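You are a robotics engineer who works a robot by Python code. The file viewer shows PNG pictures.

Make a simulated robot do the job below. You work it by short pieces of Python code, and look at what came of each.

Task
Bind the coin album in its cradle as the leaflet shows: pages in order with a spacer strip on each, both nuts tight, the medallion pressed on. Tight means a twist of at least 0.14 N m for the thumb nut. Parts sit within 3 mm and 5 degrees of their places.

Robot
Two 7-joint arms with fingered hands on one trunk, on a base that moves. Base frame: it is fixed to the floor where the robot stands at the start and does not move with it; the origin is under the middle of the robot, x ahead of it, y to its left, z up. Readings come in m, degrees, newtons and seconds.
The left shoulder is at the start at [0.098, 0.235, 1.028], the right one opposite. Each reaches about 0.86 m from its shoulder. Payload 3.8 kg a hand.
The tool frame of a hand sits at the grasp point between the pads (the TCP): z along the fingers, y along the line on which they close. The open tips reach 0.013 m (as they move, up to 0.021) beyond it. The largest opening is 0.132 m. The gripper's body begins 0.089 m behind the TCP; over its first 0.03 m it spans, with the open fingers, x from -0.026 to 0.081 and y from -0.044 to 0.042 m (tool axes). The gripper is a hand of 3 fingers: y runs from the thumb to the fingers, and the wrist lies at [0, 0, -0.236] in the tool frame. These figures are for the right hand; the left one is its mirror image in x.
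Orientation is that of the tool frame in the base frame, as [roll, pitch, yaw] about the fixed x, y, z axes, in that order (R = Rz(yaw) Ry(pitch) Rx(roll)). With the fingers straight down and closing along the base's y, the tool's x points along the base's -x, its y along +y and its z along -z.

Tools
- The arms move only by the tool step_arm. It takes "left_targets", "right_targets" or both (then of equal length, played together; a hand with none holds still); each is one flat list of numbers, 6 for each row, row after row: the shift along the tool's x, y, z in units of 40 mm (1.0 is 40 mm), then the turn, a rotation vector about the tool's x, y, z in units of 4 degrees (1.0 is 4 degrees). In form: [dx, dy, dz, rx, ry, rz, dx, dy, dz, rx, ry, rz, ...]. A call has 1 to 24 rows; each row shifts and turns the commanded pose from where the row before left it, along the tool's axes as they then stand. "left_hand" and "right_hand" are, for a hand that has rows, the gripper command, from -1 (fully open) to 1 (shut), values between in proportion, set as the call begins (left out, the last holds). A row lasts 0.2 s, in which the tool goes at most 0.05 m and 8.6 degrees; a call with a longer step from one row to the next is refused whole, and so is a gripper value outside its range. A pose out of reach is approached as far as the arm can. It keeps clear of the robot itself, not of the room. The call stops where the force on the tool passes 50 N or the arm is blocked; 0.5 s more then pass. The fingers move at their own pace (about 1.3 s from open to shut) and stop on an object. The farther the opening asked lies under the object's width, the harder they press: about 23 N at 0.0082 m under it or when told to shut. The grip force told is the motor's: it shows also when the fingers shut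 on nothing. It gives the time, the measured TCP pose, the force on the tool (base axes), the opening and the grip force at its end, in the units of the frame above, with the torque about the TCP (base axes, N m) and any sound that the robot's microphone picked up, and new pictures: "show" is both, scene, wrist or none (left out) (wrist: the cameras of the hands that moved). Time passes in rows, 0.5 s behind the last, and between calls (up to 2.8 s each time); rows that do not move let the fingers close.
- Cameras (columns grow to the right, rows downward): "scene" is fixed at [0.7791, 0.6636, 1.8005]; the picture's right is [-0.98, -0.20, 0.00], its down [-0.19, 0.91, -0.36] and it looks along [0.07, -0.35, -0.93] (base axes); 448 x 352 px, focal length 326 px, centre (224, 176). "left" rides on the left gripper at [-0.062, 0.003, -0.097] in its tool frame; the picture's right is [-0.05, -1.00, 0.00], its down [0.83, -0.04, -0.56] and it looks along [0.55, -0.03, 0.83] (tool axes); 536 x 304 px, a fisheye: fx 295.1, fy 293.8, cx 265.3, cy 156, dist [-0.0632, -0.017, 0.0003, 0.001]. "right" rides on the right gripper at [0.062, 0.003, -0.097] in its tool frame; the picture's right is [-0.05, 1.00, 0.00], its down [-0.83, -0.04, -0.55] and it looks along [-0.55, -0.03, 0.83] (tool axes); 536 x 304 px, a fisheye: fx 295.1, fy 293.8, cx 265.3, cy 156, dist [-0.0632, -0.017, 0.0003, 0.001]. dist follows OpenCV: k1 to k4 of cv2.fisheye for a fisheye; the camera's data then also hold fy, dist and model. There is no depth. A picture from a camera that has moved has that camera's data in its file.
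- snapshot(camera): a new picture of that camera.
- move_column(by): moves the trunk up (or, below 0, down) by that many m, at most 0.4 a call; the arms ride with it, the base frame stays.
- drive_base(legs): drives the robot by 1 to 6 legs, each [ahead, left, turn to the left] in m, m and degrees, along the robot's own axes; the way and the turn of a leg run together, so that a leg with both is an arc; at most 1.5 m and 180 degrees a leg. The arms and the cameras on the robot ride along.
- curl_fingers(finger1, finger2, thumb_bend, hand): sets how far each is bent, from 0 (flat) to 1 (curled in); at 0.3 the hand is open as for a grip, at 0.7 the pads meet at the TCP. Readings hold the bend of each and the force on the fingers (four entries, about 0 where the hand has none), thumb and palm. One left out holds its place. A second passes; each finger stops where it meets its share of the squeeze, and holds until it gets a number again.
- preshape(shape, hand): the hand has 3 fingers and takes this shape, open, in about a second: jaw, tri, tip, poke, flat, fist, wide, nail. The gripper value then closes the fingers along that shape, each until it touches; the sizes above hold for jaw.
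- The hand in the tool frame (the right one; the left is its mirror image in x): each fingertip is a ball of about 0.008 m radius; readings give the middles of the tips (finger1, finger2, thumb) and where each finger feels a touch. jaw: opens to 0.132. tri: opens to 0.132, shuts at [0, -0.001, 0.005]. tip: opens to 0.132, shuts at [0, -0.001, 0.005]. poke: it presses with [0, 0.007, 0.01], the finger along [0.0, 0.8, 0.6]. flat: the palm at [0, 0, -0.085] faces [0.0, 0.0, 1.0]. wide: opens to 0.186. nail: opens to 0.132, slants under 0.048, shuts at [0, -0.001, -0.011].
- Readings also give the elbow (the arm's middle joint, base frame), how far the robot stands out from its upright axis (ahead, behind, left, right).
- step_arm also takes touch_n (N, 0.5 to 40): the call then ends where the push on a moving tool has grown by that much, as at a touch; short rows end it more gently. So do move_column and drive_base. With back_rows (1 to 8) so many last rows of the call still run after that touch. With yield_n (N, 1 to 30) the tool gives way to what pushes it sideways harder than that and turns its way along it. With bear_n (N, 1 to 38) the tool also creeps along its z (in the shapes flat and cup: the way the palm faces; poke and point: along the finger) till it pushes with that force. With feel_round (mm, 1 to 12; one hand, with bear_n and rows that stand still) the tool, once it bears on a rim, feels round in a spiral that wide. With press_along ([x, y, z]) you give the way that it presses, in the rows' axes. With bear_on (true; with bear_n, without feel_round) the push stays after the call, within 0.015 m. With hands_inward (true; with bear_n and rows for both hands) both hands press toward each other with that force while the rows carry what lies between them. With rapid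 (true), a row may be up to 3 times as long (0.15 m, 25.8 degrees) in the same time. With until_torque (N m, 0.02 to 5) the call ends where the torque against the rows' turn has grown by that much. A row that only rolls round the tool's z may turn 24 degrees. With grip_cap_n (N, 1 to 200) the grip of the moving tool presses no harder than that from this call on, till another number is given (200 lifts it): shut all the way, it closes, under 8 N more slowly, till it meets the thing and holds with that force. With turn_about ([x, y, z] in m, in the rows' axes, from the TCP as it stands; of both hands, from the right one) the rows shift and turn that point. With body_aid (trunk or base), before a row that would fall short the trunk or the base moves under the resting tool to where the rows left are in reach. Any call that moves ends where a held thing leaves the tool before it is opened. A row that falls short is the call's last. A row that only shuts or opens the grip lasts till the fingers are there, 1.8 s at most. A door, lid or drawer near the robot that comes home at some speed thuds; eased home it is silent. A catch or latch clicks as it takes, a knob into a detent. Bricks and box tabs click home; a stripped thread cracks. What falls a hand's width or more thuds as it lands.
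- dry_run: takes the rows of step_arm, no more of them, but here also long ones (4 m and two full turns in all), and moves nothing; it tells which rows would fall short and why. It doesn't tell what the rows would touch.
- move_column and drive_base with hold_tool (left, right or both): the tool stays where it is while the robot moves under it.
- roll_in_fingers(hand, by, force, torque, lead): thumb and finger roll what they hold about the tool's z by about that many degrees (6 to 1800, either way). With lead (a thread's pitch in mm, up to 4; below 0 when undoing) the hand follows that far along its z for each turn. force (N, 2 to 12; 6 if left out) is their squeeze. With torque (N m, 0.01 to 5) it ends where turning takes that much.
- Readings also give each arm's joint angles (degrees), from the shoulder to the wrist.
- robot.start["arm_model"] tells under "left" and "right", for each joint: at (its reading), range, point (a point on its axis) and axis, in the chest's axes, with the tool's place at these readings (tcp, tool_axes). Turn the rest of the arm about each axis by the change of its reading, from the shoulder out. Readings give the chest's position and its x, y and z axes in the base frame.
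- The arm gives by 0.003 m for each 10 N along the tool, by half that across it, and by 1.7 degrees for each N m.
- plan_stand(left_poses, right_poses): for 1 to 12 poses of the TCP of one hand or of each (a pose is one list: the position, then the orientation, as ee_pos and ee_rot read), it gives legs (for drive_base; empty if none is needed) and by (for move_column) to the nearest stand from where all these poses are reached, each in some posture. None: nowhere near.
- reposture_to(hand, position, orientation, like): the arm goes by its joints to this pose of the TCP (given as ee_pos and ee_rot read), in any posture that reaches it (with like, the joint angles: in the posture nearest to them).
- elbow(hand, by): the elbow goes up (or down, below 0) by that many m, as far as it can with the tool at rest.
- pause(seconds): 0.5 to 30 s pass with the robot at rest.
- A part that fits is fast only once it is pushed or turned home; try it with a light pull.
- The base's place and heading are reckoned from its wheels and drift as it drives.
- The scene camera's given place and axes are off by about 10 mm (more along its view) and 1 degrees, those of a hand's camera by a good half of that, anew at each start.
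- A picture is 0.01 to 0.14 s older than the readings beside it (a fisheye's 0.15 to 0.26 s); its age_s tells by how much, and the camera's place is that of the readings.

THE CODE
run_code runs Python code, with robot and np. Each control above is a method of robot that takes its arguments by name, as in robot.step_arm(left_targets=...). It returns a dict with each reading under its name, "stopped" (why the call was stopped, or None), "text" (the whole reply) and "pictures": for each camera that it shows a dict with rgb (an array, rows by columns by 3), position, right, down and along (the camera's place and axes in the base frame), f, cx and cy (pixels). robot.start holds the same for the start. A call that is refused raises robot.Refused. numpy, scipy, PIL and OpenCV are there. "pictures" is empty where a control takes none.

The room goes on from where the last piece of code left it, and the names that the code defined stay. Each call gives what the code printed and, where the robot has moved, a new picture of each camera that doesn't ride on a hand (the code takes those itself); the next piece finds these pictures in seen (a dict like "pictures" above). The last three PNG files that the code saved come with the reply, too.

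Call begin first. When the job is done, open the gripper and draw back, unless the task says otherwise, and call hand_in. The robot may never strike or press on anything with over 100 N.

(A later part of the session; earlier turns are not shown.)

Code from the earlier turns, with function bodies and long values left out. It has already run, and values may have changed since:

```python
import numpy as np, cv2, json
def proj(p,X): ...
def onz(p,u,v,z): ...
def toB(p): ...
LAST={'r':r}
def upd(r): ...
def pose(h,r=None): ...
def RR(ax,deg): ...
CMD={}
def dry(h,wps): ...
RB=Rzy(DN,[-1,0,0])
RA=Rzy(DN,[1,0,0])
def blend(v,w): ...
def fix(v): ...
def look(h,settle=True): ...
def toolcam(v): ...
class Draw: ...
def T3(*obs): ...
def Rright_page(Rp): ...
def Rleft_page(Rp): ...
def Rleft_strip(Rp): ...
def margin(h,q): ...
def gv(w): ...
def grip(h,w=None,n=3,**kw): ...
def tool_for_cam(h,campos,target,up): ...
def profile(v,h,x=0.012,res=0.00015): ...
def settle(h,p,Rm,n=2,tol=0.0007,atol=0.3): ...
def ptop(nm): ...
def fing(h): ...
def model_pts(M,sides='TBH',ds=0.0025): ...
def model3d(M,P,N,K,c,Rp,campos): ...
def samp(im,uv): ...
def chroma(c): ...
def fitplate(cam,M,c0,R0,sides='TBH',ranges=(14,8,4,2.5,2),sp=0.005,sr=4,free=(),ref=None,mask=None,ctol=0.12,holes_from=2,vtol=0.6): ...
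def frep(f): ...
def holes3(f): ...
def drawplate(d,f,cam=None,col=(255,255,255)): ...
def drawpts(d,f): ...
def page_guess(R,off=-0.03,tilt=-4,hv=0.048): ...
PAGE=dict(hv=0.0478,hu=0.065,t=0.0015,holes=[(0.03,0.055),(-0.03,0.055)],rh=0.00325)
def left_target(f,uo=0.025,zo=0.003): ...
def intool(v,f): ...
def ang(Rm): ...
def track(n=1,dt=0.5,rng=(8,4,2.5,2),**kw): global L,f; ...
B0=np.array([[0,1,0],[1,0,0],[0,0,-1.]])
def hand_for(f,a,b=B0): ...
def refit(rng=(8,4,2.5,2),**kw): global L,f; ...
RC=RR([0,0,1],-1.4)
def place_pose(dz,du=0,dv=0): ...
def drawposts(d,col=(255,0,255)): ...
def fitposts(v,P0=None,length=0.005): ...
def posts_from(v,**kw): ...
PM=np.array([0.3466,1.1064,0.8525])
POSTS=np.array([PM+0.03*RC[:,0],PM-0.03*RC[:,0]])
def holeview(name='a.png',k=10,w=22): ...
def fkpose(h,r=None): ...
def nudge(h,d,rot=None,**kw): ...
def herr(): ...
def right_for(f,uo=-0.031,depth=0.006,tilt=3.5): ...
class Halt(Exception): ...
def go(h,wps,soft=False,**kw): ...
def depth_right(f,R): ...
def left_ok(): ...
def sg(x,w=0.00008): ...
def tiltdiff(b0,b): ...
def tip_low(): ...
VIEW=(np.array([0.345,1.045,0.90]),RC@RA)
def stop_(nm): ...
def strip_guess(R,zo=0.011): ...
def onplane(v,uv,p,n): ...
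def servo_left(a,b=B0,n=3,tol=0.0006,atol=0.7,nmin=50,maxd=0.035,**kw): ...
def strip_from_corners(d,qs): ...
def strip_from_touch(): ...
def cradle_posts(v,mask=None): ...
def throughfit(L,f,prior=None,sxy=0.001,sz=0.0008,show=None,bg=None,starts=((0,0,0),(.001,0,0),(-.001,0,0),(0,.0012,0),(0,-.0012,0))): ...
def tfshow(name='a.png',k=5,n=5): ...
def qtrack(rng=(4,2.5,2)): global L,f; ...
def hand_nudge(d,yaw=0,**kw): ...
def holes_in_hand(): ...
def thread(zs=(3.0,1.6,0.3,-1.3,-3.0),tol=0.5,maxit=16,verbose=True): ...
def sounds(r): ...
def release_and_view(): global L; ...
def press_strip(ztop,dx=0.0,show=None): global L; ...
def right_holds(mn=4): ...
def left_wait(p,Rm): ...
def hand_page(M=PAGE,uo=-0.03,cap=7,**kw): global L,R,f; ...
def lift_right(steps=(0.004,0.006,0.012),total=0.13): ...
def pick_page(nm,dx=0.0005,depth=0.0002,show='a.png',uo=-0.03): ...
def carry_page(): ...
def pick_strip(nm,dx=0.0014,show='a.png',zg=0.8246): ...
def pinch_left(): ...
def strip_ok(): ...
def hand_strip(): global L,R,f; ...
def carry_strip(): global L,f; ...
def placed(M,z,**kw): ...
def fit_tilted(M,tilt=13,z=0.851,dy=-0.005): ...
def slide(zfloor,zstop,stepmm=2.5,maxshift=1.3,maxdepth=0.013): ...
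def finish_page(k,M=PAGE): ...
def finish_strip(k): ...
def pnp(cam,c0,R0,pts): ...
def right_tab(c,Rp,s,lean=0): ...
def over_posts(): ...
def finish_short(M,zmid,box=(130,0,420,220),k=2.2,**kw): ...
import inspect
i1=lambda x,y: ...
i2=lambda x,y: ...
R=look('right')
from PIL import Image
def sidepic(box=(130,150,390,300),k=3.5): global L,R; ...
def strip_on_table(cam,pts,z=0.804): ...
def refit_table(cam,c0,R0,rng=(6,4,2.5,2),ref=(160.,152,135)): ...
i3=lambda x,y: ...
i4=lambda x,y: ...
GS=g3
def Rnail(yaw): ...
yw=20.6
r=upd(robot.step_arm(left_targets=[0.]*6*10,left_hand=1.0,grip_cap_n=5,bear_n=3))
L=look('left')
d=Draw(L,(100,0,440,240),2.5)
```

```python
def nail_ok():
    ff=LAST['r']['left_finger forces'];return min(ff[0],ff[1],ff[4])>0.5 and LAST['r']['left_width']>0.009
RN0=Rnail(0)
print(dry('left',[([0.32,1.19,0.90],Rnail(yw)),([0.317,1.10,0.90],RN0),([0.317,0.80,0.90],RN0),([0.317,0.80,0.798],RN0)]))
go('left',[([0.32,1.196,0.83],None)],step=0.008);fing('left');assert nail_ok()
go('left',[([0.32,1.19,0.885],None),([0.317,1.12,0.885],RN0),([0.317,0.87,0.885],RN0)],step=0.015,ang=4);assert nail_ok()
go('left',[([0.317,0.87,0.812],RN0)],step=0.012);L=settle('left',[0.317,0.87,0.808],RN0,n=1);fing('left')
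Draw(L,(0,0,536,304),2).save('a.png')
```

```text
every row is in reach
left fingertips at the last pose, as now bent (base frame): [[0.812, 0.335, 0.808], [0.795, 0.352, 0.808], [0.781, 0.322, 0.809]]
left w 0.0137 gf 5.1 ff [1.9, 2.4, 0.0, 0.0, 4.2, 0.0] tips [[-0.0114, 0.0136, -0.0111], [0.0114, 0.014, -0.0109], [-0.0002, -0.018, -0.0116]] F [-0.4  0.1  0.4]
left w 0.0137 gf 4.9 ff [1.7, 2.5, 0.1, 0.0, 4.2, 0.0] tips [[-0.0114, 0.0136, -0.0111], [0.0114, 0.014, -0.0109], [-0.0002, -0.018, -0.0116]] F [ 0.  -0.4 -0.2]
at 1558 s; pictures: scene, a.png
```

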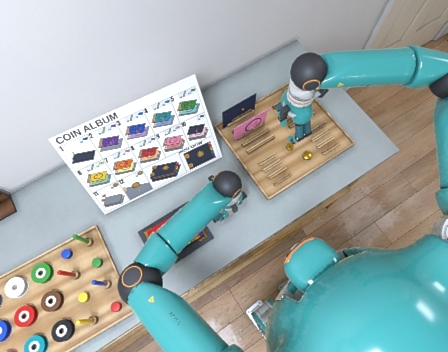

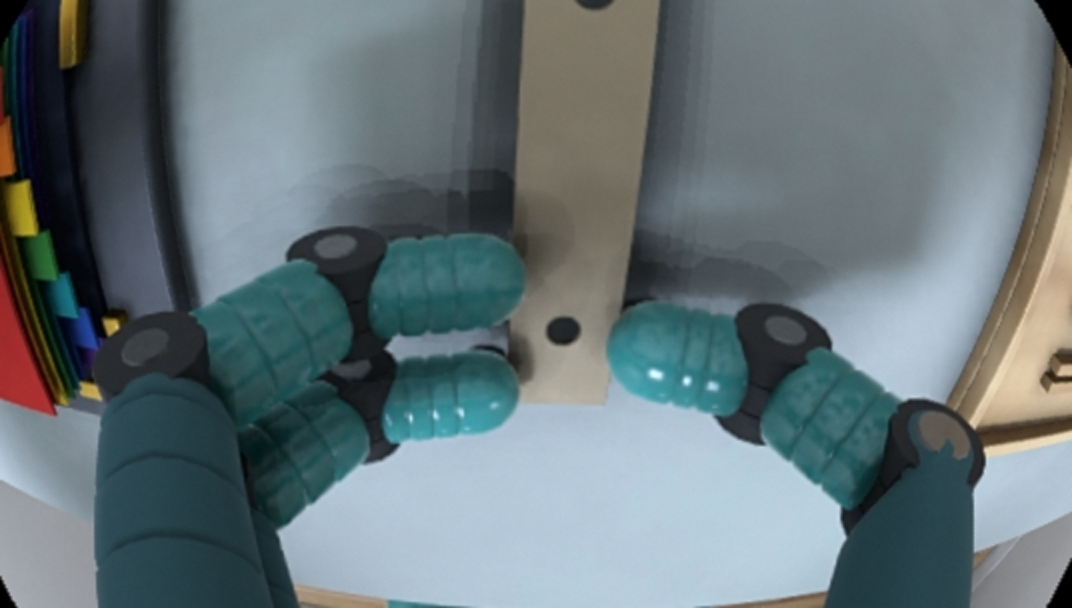

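```python
def lay_down(zmin=0.793):
    p,Rm=CMD['left'];r=go('left',[([p[0],p[1],zmin],Rm)],step=0.002,touch_n=1.5,soft=True,check=False);print('touch at',pose('left')[0])
    grip('left',0.027,n=5);CMD['left']=pose('left');nudge('left',[0,0,0.01],step=0.003);nudge('left',[0,0,0.05],step=0.02)
lay_down();L=look('left');Draw(L,(0,0,536,304),2).save('b.png')
S_A=refit_table(L,np.array([0.345,0.868,0.801]),np.eye(3),rng=(10,6,4,2))
print(onz(L,530,150,0.81))
R180=RR([0,0,1],180)@RA
go('left',[([0.32,0.90,0.93],RN0)]);upd(robot.preshape(shape='jaw',hand='left'));grip('left',0.128,n=5,grip_cap_n=200)
RS1=RR([1,0,0],-25)@R180;print(RS1.round(2),RS1@[-0.062,0.003,-0.097])
print(dry('left',[([0.345,1.10,0.93],R180),([0.346,1.12,0.87],RS1),([0.346,1.11,0.83],RS1)]))
```

```text
STOPPED stopped in row 8 (left hand): the force on the tool changed by as much as was asked; the commanded pose now lies on the row's line, as far along as the tool got
touch at [0.3171 0.8694 0.7972]
fit d(mm) [1.  2.  3.4] deg [-0.  -0.2  0.4] extra [] inl 76 / 84 [0, 13] rms 0.32 sd [0.2 0.  0.4] [0.3 0.3 0.1]
centre [0.346  0.87   0.8044] yaw 0.4
[0.3067 0.6351 0.81  ]
[[-0.   -1.    0.  ]
 [-0.91  0.   -0.42]
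 [ 0.42 -0.   -0.91]] [-0.003   0.0972  0.0617]
every row is in reach
left fingertips at the last pose, as now bent (base frame): [[0.991, 0.589, 0.82], [0.976, 0.573, 0.83], [1.085, 0.478, 0.826]]
at 1567 s; pictures: scene, b.png
```

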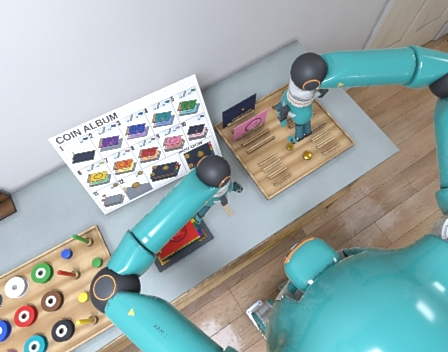

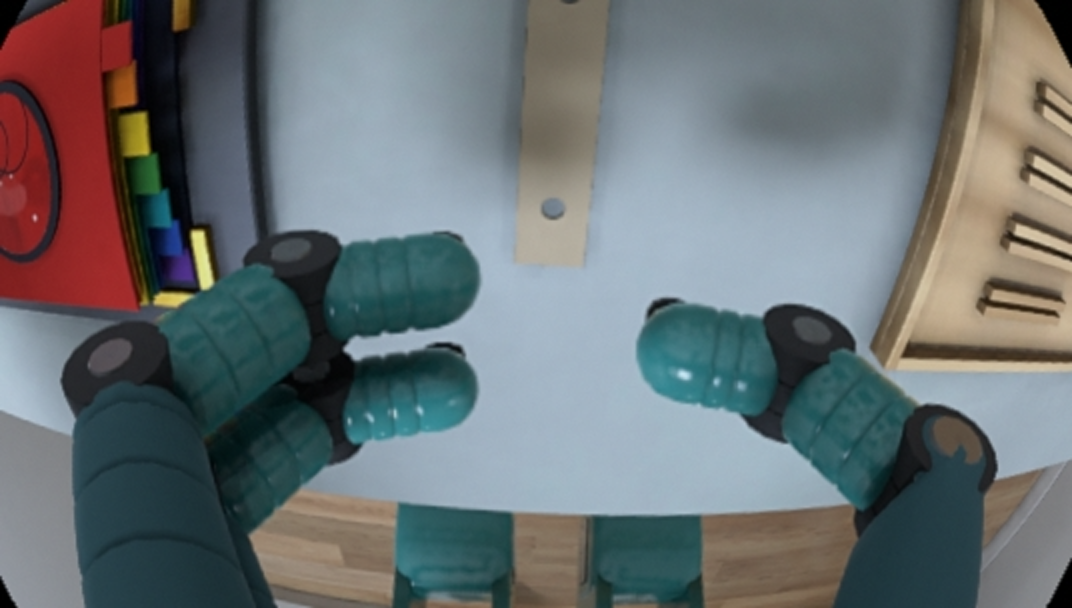

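```python
go('left',[([0.345,1.10,0.93],R180),([0.346,1.11,0.88],RS1),([0.346,1.10,0.842],RS1)],step=0.025);L=look('left');VS=L
Draw(L,(0,0,536,304),2).save('a.png')
uv=proj(L,np.array([[0.30,1.117,0.825],[0.395,1.115,0.825]]));print(uv)
u=uv.mean(0).astype(int);Draw(L,(u[0]-130,u[1]-50,u[0]+130,u[1]+60),4.5).save('b.png');Draw(L,(u[0]-40,u[1]-40,u[0]+40,u[1]+50),10).save('c.png')
```

```text
pose error [ 0.0035  0.0008 -0.0003] 0.3519554956728541
[[153.1113  88.2351]
 [393.5261 105.665 ]]
at 1572 s; pictures: scene, a.png, b.png, c.png
```

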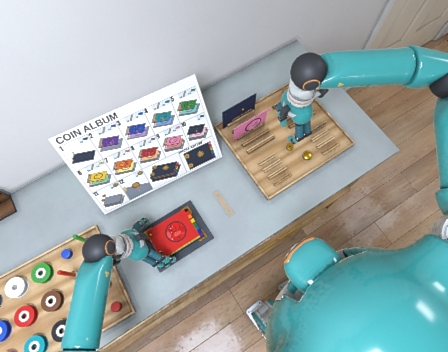

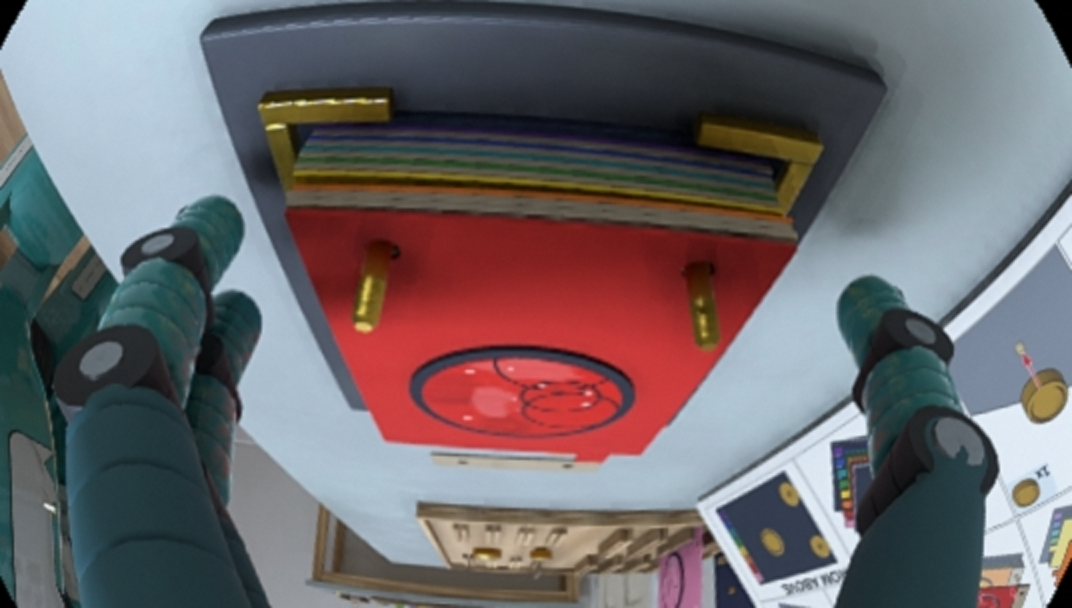

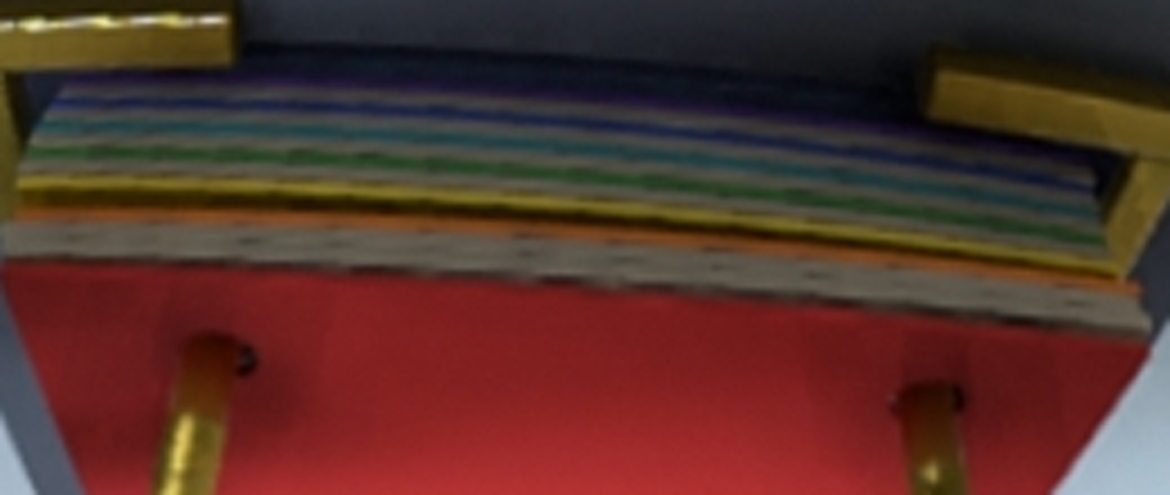

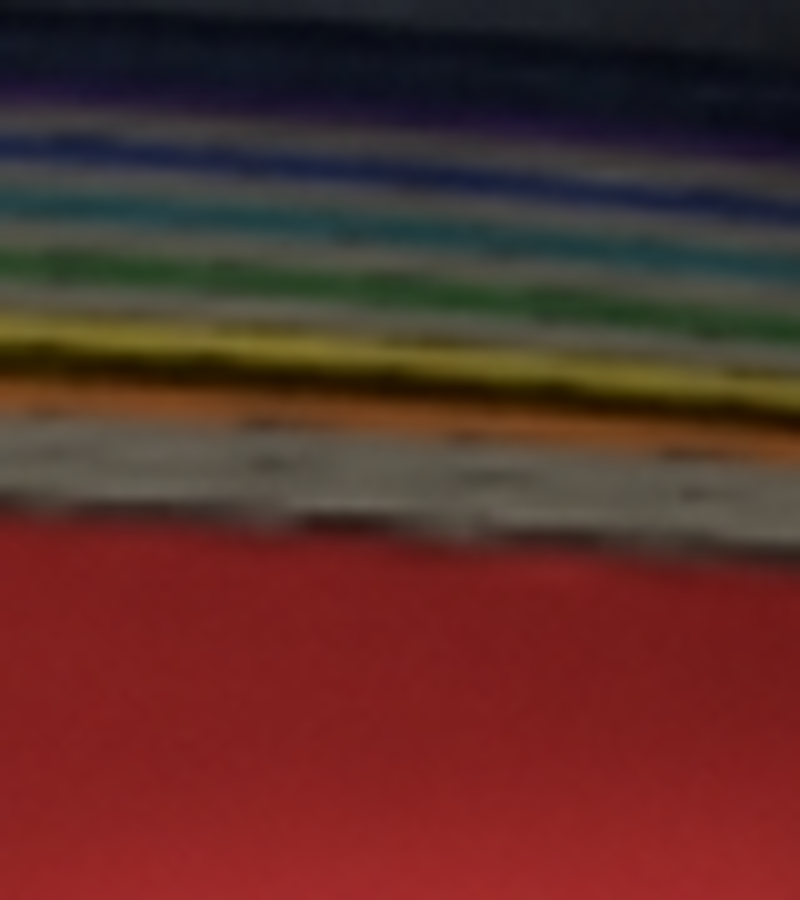

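```python
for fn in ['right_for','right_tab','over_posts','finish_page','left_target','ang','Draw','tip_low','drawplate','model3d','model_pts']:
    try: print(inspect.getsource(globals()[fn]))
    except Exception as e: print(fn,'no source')
print([k for k in dir(Draw) if k[0]!='_'])
go('left',[([0.346,1.11,0.89],RS1),([0.345,1.08,0.92],R180),([0.345,1.06,0.92],RN0),VIEW],grip=gv(0.118));L=look('left');f=placed(PAGE,0.8345,sides='TBHE');print(LAST['r']['left_joint angles'])
Pn,gc=cradle_posts(L);print((Pn-POSTS)*1000)
```

```text
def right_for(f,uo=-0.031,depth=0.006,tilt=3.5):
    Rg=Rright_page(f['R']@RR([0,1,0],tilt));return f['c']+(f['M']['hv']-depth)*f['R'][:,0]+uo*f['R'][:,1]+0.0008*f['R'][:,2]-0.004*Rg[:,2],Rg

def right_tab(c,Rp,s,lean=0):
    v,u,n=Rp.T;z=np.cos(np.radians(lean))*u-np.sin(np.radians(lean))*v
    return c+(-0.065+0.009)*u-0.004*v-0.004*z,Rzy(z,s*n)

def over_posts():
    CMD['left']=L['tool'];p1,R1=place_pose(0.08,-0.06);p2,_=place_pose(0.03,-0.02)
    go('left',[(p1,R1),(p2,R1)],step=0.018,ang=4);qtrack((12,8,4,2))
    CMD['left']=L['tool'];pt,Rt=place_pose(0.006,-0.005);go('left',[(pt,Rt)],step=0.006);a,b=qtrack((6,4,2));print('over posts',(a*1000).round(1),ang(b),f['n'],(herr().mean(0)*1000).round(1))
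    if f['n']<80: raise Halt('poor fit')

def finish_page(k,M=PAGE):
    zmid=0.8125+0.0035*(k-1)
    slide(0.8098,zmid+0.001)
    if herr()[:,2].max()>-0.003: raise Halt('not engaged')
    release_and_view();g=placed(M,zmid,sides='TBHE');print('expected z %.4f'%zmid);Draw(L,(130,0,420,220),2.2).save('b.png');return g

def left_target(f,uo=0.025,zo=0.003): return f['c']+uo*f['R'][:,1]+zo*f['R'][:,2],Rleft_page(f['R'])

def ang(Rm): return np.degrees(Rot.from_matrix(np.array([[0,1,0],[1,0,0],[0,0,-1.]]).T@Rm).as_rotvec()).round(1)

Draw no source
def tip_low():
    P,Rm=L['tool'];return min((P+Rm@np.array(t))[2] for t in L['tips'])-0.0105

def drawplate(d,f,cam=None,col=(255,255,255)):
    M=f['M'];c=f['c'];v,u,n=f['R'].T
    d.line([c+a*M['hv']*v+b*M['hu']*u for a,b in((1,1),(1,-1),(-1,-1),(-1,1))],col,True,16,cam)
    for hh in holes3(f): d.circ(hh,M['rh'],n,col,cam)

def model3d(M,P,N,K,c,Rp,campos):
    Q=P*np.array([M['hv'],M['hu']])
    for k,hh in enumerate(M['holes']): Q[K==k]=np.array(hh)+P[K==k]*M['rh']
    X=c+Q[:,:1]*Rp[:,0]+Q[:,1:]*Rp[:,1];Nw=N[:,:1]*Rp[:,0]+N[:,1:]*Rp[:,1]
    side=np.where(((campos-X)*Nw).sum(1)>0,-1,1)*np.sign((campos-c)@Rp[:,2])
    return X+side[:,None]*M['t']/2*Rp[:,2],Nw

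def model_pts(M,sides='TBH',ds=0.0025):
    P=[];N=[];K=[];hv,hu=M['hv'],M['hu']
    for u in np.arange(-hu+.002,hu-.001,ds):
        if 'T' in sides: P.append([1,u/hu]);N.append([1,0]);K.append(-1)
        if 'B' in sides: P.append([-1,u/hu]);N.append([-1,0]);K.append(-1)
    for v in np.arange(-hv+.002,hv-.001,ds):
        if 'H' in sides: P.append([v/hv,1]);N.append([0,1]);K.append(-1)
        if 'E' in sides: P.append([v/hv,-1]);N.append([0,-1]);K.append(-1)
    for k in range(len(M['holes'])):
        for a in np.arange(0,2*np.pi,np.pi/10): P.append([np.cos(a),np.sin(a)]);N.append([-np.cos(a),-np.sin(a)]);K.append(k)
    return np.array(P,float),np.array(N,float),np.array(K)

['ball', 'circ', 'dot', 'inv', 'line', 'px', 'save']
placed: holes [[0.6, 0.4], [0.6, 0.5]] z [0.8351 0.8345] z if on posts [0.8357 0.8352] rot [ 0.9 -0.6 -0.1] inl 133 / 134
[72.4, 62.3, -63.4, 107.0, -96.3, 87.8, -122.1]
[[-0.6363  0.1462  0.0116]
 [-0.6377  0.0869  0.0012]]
at 1580 s; pictures: scene
```

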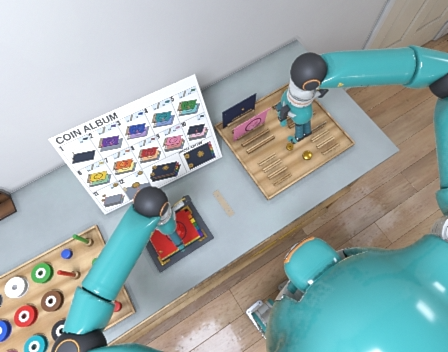

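```python
print(B0)
def Btilt(t): c,s=np.cos(np.radians(t)),np.sin(np.radians(t));return np.array([[0,1,0],[c,0,s],[s,0,-c]])
AU=np.array([-0.030,0.0,0.0037]);BU=Btilt(0.9)
def edgez(uo=0.03):
    a,b=intool(L,f);M=f['M'];pf=a+uo*b[:,1]+M['hv']*b[:,0];pt=a+uo*b[:,1]-M['hv']*b[:,0];print('edges in tool: finger',(pf*1000).round(1),'thumb',(pt*1000).round(1),'tips',(L['tips']*1000).round(1).tolist());return pf,pt
servo_left(AU+[0,0,0.02],BU,n=2,maxd=0.07,nmin=80);grip('left',0.111,n=2);servo_left(AU,BU,n=4,nmin=80,tol=0.0005,atol=0.5);edgez()
d=Draw(L,(0,0,536,304),2);drawplate(d,f);drawpts(d,f);d.save('a.png')
```

```text
[[ 0.  1.  0.]
 [ 1.  0.  0.]
 [ 0.  0. -1.]]
servo: in hand [-29.9   0.3  23.6] [-0.2  0.5  0.2] inl 132 [10, 15] rms 0.25
servo: in hand [-29.    0.1   4.4] [ 0.3 -0.  -0.1] inl 134 [13, 12] rms 0.19
edges in tool: finger [ 0.9 48.   5. ] thumb [  1.1 -47.6   3.5] tips [[-11.5, 64.4, 5.1], [11.7, 63.2, 5.0], [-0.3, -64.4, 3.8]]
at 1590 s; pictures: scene, a.png
```

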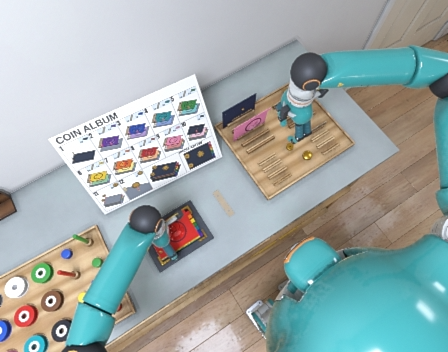

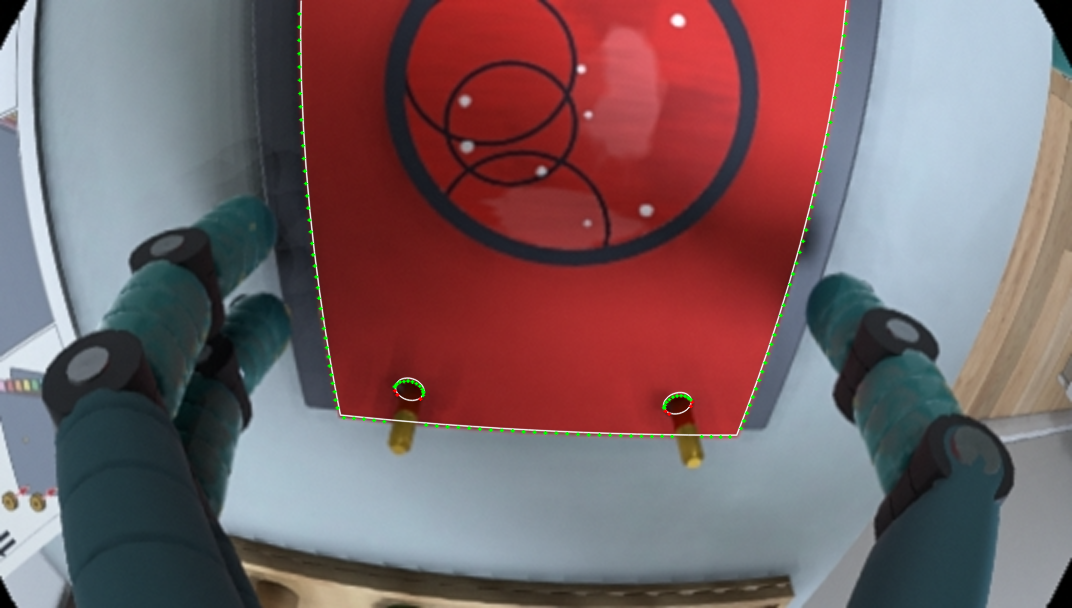

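```python
nudge('left',[0,0,-0.0006]);refit((4,2.5,2));edgez()
r=grip('left',None,n=6,grip_cap_n=6);track(1,1.0);edgez();print(LAST['r']['left_touch'],left_ok(),(herr()*1000).round(1));fing('left')
d=Draw(L,(100,60,440,260),3);d.save('a.png')
```

```text
edges in tool: finger [ 0.7 47.9  5. ] thumb [  0.9 -47.6   3.4] tips [[-11.5, 64.4, 5.1], [11.7, 63.2, 5.0], [-0.3, -64.4, 3.8]]
in hand [-29.   -2.3   2.7] [ 0.8  2.4 -0.1] inl 113 [12, 12] w 0.0824 ff [3.1, 3.1, 0.0, 0.1, 5.9, 0.0] touch z [0.0045, 0.0046, 0.0004]
edges in tool: finger [ 1.  45.5  4.2] thumb [  1.  -50.    0.3] tips [[-11.5, 47.9, 4.8], [12.5, 48.1, 4.6], [-0.4, -53.6, 3.6]]
[[-0.0112, 0.0455, 0.0045], [0.0125, 0.0454, 0.0046], [-0.0004, -0.0517, 0.0004]] True [[ -2.2   0.6 -17.7]
 [ -2.2   0.5 -16.2]]
left w 0.0824 gf 5.8 ff [3.1, 3.1, 0.0, 0.1, 5.9, 0.0] tips [[-0.0115, 0.0479, 0.0048], [0.0125, 0.0481, 0.0046], [-0.0004, -0.0536, 0.0036]] F [-0.6 -0.3  0.9]
at 1594 s; pictures: scene, a.png
```

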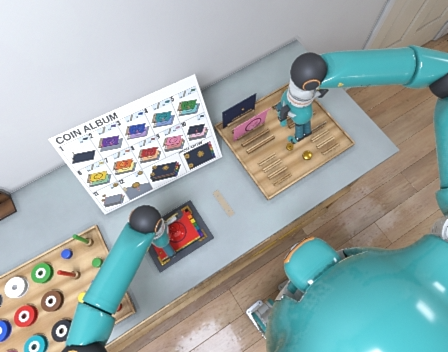

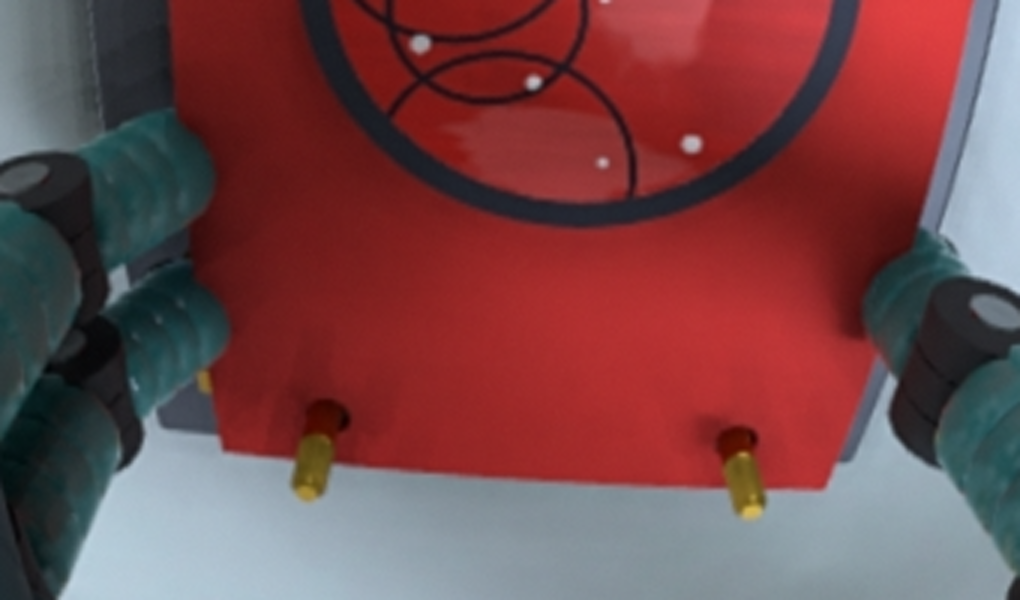

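```python
go('right',[([0.33,0.74,1.0],RR([1,0,0],20)@RB),([0.335,0.88,0.885],RR([1,0,0],40)@RB)],grip=gv(0.11))
def sideview(fn='b.png',k=6):
    global R
    R=look('right',False);u=proj(R,np.array([0.346,0.99,0.832])).astype(int);Draw(R,(u[0]-90,u[1]-45,u[0]+90,u[1]+55),k).save(fn)
upd(robot.pause(seconds=0.5));sideview('a.png')
qtrack((6,4,2));CMD['left']=L['tool'];h0=holes_in_hand();print((herr()*1000).round(1))
nudge('left',[0.0005,0,0.0035],step=0.002);track(1,0.5);print((herr()*1000).round(1),'shift',((holes_in_hand()-h0)*1000).round(1));sideview('b.png')
```

```text
pose error [-0.0009  0.0022 -0.0021] 0.5385162450212388
[[ -2.    3.9  -9.6]
 [ -2.    1.2 -10.2]]
in hand [-27.    4.8   4.2] [ 3.9  4.  -0.5] inl 10 [0, 0] w 0.0559 ff [1.0, 2.0, 0.1, 0.1, 4.0, 0.0] touch z [-0.0489, -0.0517, -0.0028]
[[  6.2   2.2 -12. ]
 [  6.3   2.6  -8.7]] shift [[-2.2  8.4  5.1]
 [ 0.8  8.5  1.3]]
at 1600 s; pictures: scene, a.png, b.png
```

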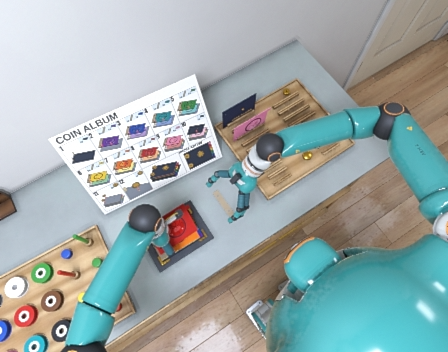

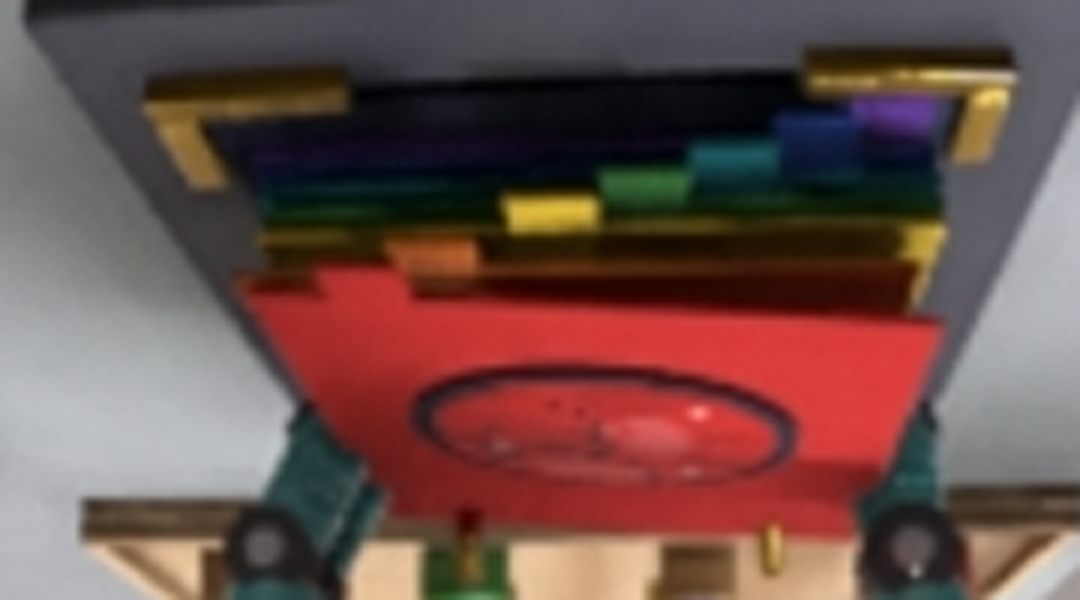

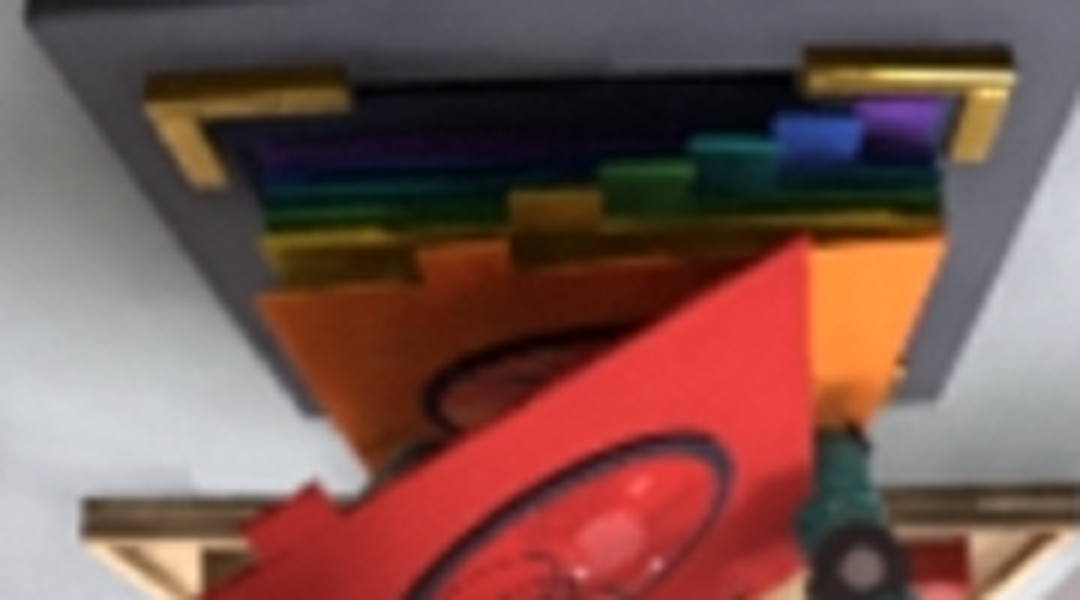

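```python
L=look('left',False);R=look('right',False);Draw(L,(0,0,536,304),2).save('a.png');Draw(R,(0,0,536,304),2).save('b.png');fing('left');print(LAST['r'].get('left_touch'),LAST['r']['left_bend'],L['tool'][0])
```

```text
left w 0.0559 gf 6.2 ff [1.0, 2.0, 0.1, 0.1, 4.0, 0.0] tips [[-0.0121, 0.0289, 0.0038], [0.0123, 0.0304, 0.0042], [-0.0001, -0.0429, 0.0037]] F [-2.5 -0.2  3.9]
[[-0.011, 0.0434, -0.0489], [0.012, 0.0426, -0.0517], [0.0002, -0.0408, -0.0028]] [0.57, 0.57, 0.49] [0.3459 1.0809 0.8427]
at 1600 s; pictures: a.png, b.png
```

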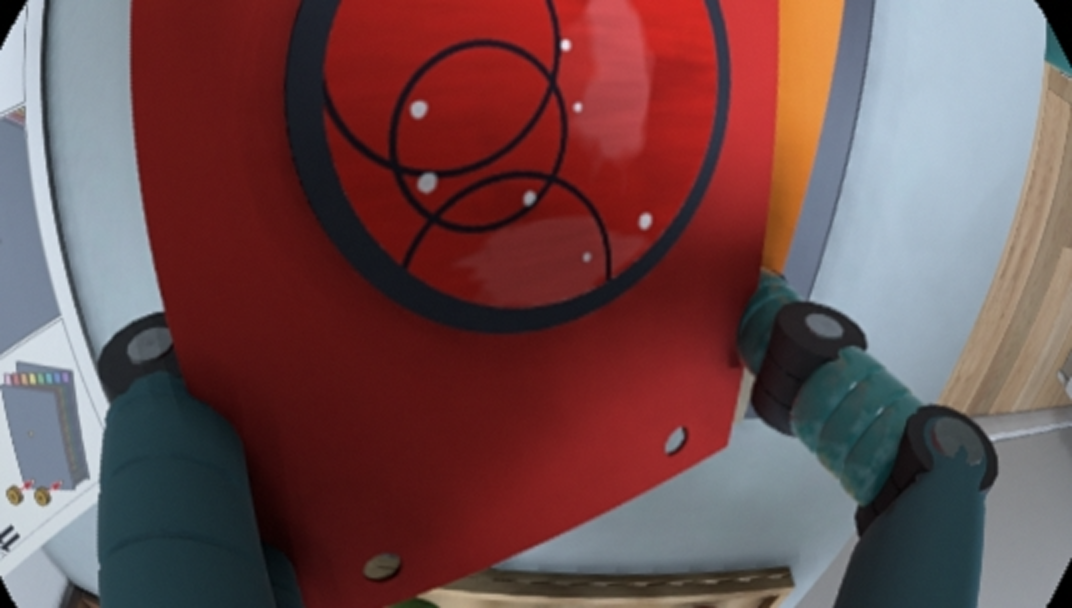

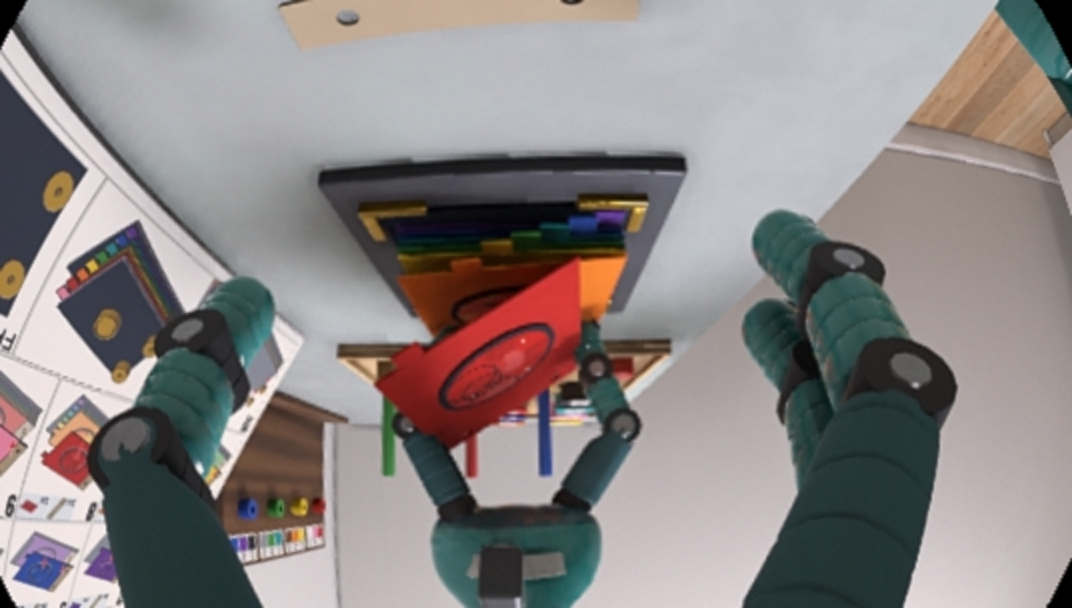

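```python
CMD['left']=L['tool'];nudge('left',[0,0,0.012],step=0.004);fing('left');nudge('left',[0,0,0.04],step=0.012);L=look('left');R=look('right',False);fing('left');print(LAST['r'].get('left_touch'))
Draw(L,(0,0,536,304),2).save('a.png');Draw(R,(100,60,440,304),3).save('b.png')
```

```text
left w 0.0332 gf 5.2 ff [0.1, 0.3, 0.1, 0.0, 0.0, 0.0] tips [[-0.0113, 0.0208, 0.0043], [0.0118, 0.0198, 0.0041], [0.0004, -0.0251, 0.0031]] F [2.2 1.2 3.5]
STOPPED stopped in row 4 (left hand): the held thing left the tool; the commanded pose is now the measured one
Traceback (most recent call last):
  File "code160", line 2, in <module>
    CMD['left']=L['tool'];nudge('left',[0,0,0.012],step=0.004);fing('left');nudge('left',[0,0,0.04],step=0.012);L=look('left');R=look('right',False);fing('left');print(LAST['r'].get('left_touch'))
                                                                            ~~~~~^^^^^^^^^^^^^^^^^^^^^^^^^^^^^^
  File "code49", line 3, in nudge
    p,Rm=CMD[h];return go(h,[(p+np.array(d,float),Rm if rot is None else rot@Rm)],check=False,**{'step':0.005,**kw})
                       ~~^^^^^^^^^^^^^^^^^^^^^^^^^^^^^^^^^^^^^^^^^^^^^^^^^^^^^^^^^^^^^^^^^^^^^^^^^^^^^^^^^^^^^^^^^^^
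  File "code53", line 7, in go
    if r['stopped'] and not soft: raise Halt(r['stopped'])
                                  ^^^^^^^^^^^^^^^^^^^^^^^^
Halt: stopped in row 4 (left hand): the held thing left the tool; the commanded pose is now the measured one
at 1603 s; pictures: scene
```

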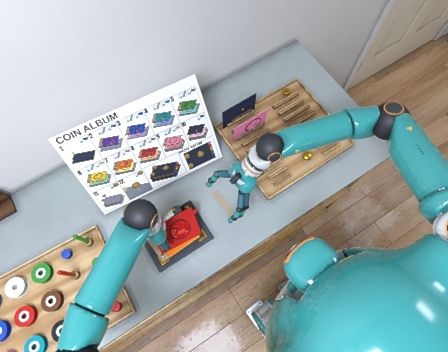

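```python
L=look('left',False);R=look('right',False);fing('left');print(LAST['r'].get('left_touch'),L['tool'][0],LAST['r']['text'][-700:])
Draw(L,(0,0,536,304),2).save('a.png');Draw(R,(100,60,440,304),3).save('b.png')
```

```text
left w 0.0112 gf 6.2 ff [1.5, 5.2, 0.0, 0.0, 1.0, 0.0] tips [[-0.0116, 0.0101, 0.0046], [0.0117, 0.0121, 0.0059], [0.0002, -0.0157, 0.004]] F [-0.1  0.3  0.2]
[[-0.0078, 0.0168, 0.0108], [0.0091, 0.0181, 0.0112], [-0.0004, -0.0113, 0.0087]] [0.3464 1.0812 0.884 ] 7, 0.37, 0.37]
right_finger forces: [0.0, 0.1, 0.1, 0.0, 0.1, 0.0]
right_fingertips: [[0.0113, 0.0622, 0.0062], [-0.012, 0.0634, 0.0058], [0.0005, -0.0646, 0.004]]
right_joint angles: [71.9, 42.5, -69.7, 101.0, -91.9, 48.4, 65.8]
right_elbow: [0.4748, 0.1679, 1.0917]
left joints allow a turn about the tool's z of: [40.0, -300.0]
trunk travel left (down, up): [-0.476, 0.006]
robot x, y, heading: [0.5218, 0.6498, -45.8]
stands out: [0.506, 0.28, 0.543, 0.432]
chest position: [0.5173, 0.6579, 1.1791]
chest axes: [[0.6893, -0.7084, -0.1515], [0.7167, 0.6974, -0.0001], [0.1057, -0.1085, 0.9885]]
stopped in row 4 (left hand): the held thing left the tool; the commanded pose is now the measured one
at 1603 s; pictures: a.png, b.png
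```

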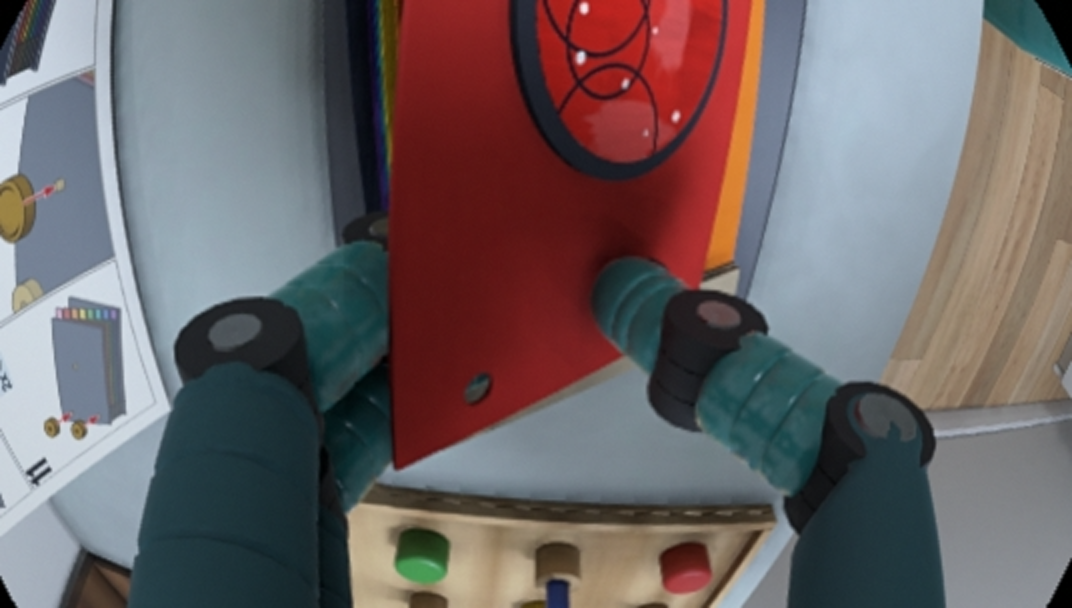

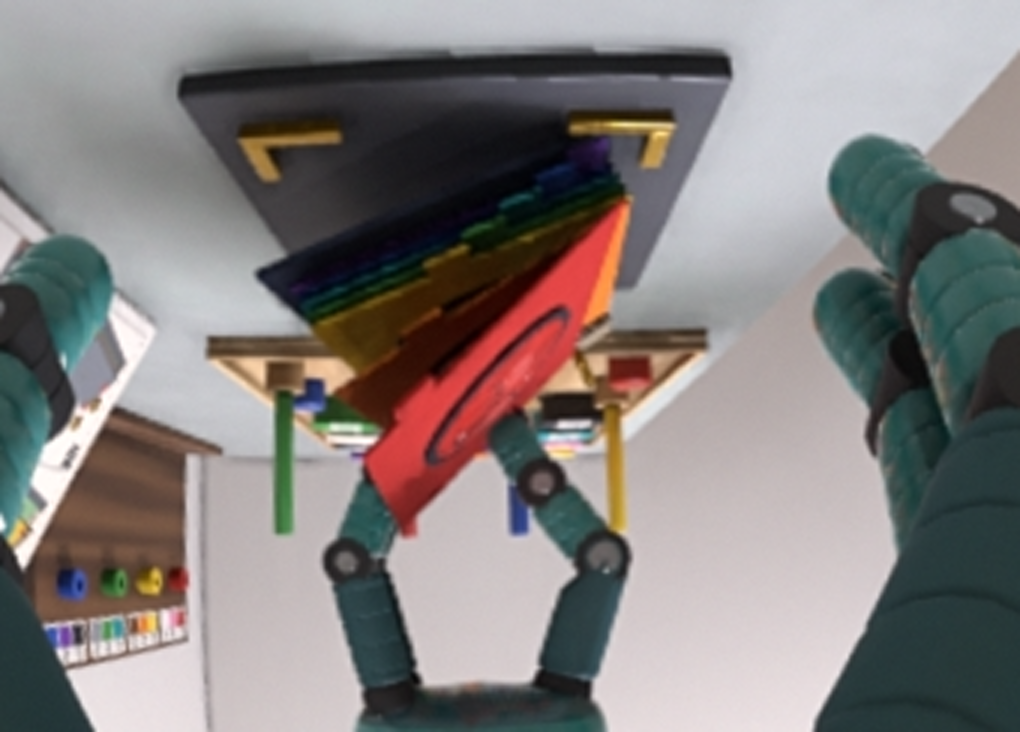

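```python
CMD['left']=L['tool'];ims=[]
def both():
    global L,R
    L=look('left');R=look('right',False);fing('left');print('   ',LAST['r'].get('left_touch'),L['tool'][0])
    return np.hstack([np.array(Image.fromarray(R['rgb'][60:270,140:370]).resize((575,525),Image.BICUBIC)),np.array(Image.fromarray(L['rgb'][0:290,110:428]).resize((575,525),Image.BICUBIC))])
for i in range(2):
    nudge('left',[0,0,-0.009],step=0.003,touch_n=3,soft=True);ims.append(both())
Image.fromarray(np.vstack(ims)).save('a.png')
```

```text
STOPPED stopped in row 3 (left hand): the force on the tool changed by as much as was asked; the commanded pose now lies on the row's line, as far along as the tool got
left w 0.0092 gf 6.0 ff [1.2, 4.0, 0.0, 0.0, 3.2, 0.1] tips [[-0.0124, 0.0068, 0.0042], [0.0116, 0.0102, 0.0048], [-0.0001, -0.0145, 0.0026]] F [-0.6 -0.8  1.1]
    [[-0.0116, 0.0253, -0.0259], [0.0142, 0.0102, 0.0141], [0.0055, -0.0161, 0.0133]] [0.3458 1.081  0.8837]
STOPPED stopped in row 4 (left hand): the force on the tool changed by as much as was asked; the commanded pose now lies on the row's line, as far along as the tool got
left w 0.0049 gf 5.7 ff [1.2, 2.0, 0.0, 0.0, 4.0, 0.0] tips [[-0.0118, 0.0046, 0.0041], [0.0124, 0.0066, 0.0054], [-0.0003, -0.0117, 0.0021]] F [0.7 0.1 0.7]
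    [[-0.0104, -0.0008, -0.0002], [0.0125, -0.0005, 0.0012], [-0.0004, -0.0051, 0.0065]] [0.3454 1.0811 0.8772]
at 1607 s; pictures: scene, a.png
```

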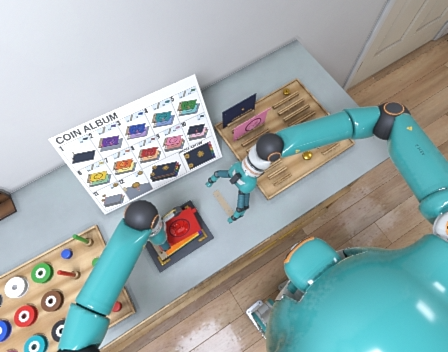

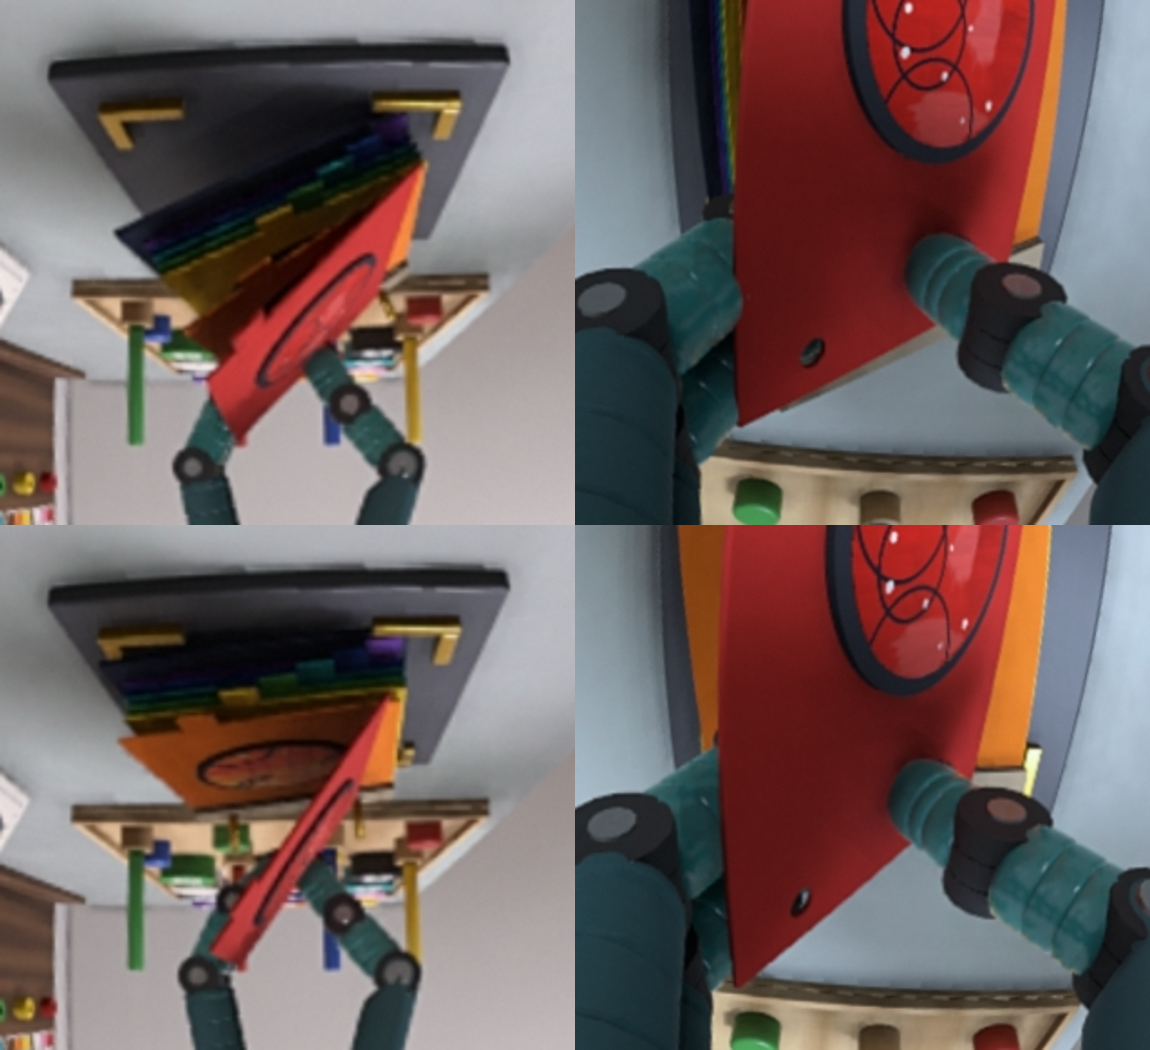

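```python
CMD['left']=L['tool'];ims=[]
nudge('left',[0,0,0.02],step=0.004);ims.append(both())
if LAST['r']['left_finger forces'][4]>0.8:
    nudge('left',[0,0,0.02],step=0.008);grip('left',None,n=3,grip_cap_n=15);ims.append(both())
Image.fromarray(np.vstack(ims)).save('a.png')
```

```text
left w 0.0035 gf 6.0 ff [1.2, 1.2, 0.2, 0.1, 2.4, 0.0] tips [[-0.0122, 0.0034, 0.0038], [0.0129, 0.0039, 0.0036], [0.0004, -0.0101, 0.0029]] F [ 0.6  0.3 -0.4]
    [[-0.0116, -0.0023, 0.0027], [0.011, -0.0028, 0.0036], [0.0, -0.004, 0.003]] [0.3475 1.0826 0.8956]
left w 0.001 gf 14.4 ff [5.3, 5.5, 0.0, 0.0, 10.7, 0.1] tips [[-0.0122, 0.0034, 0.0038], [0.0107, 0.0043, 0.0037], [0.0003, -0.0097, 0.0019]] F [ 0.4  1.4 -0.6]
    [[-0.0126, -0.0016, 0.0034], [0.011, -0.0028, 0.0035], [-0.0005, -0.0041, 0.0039]] [0.3466 1.0813 0.9159]
at 1611 s; pictures: scene, a.png
```

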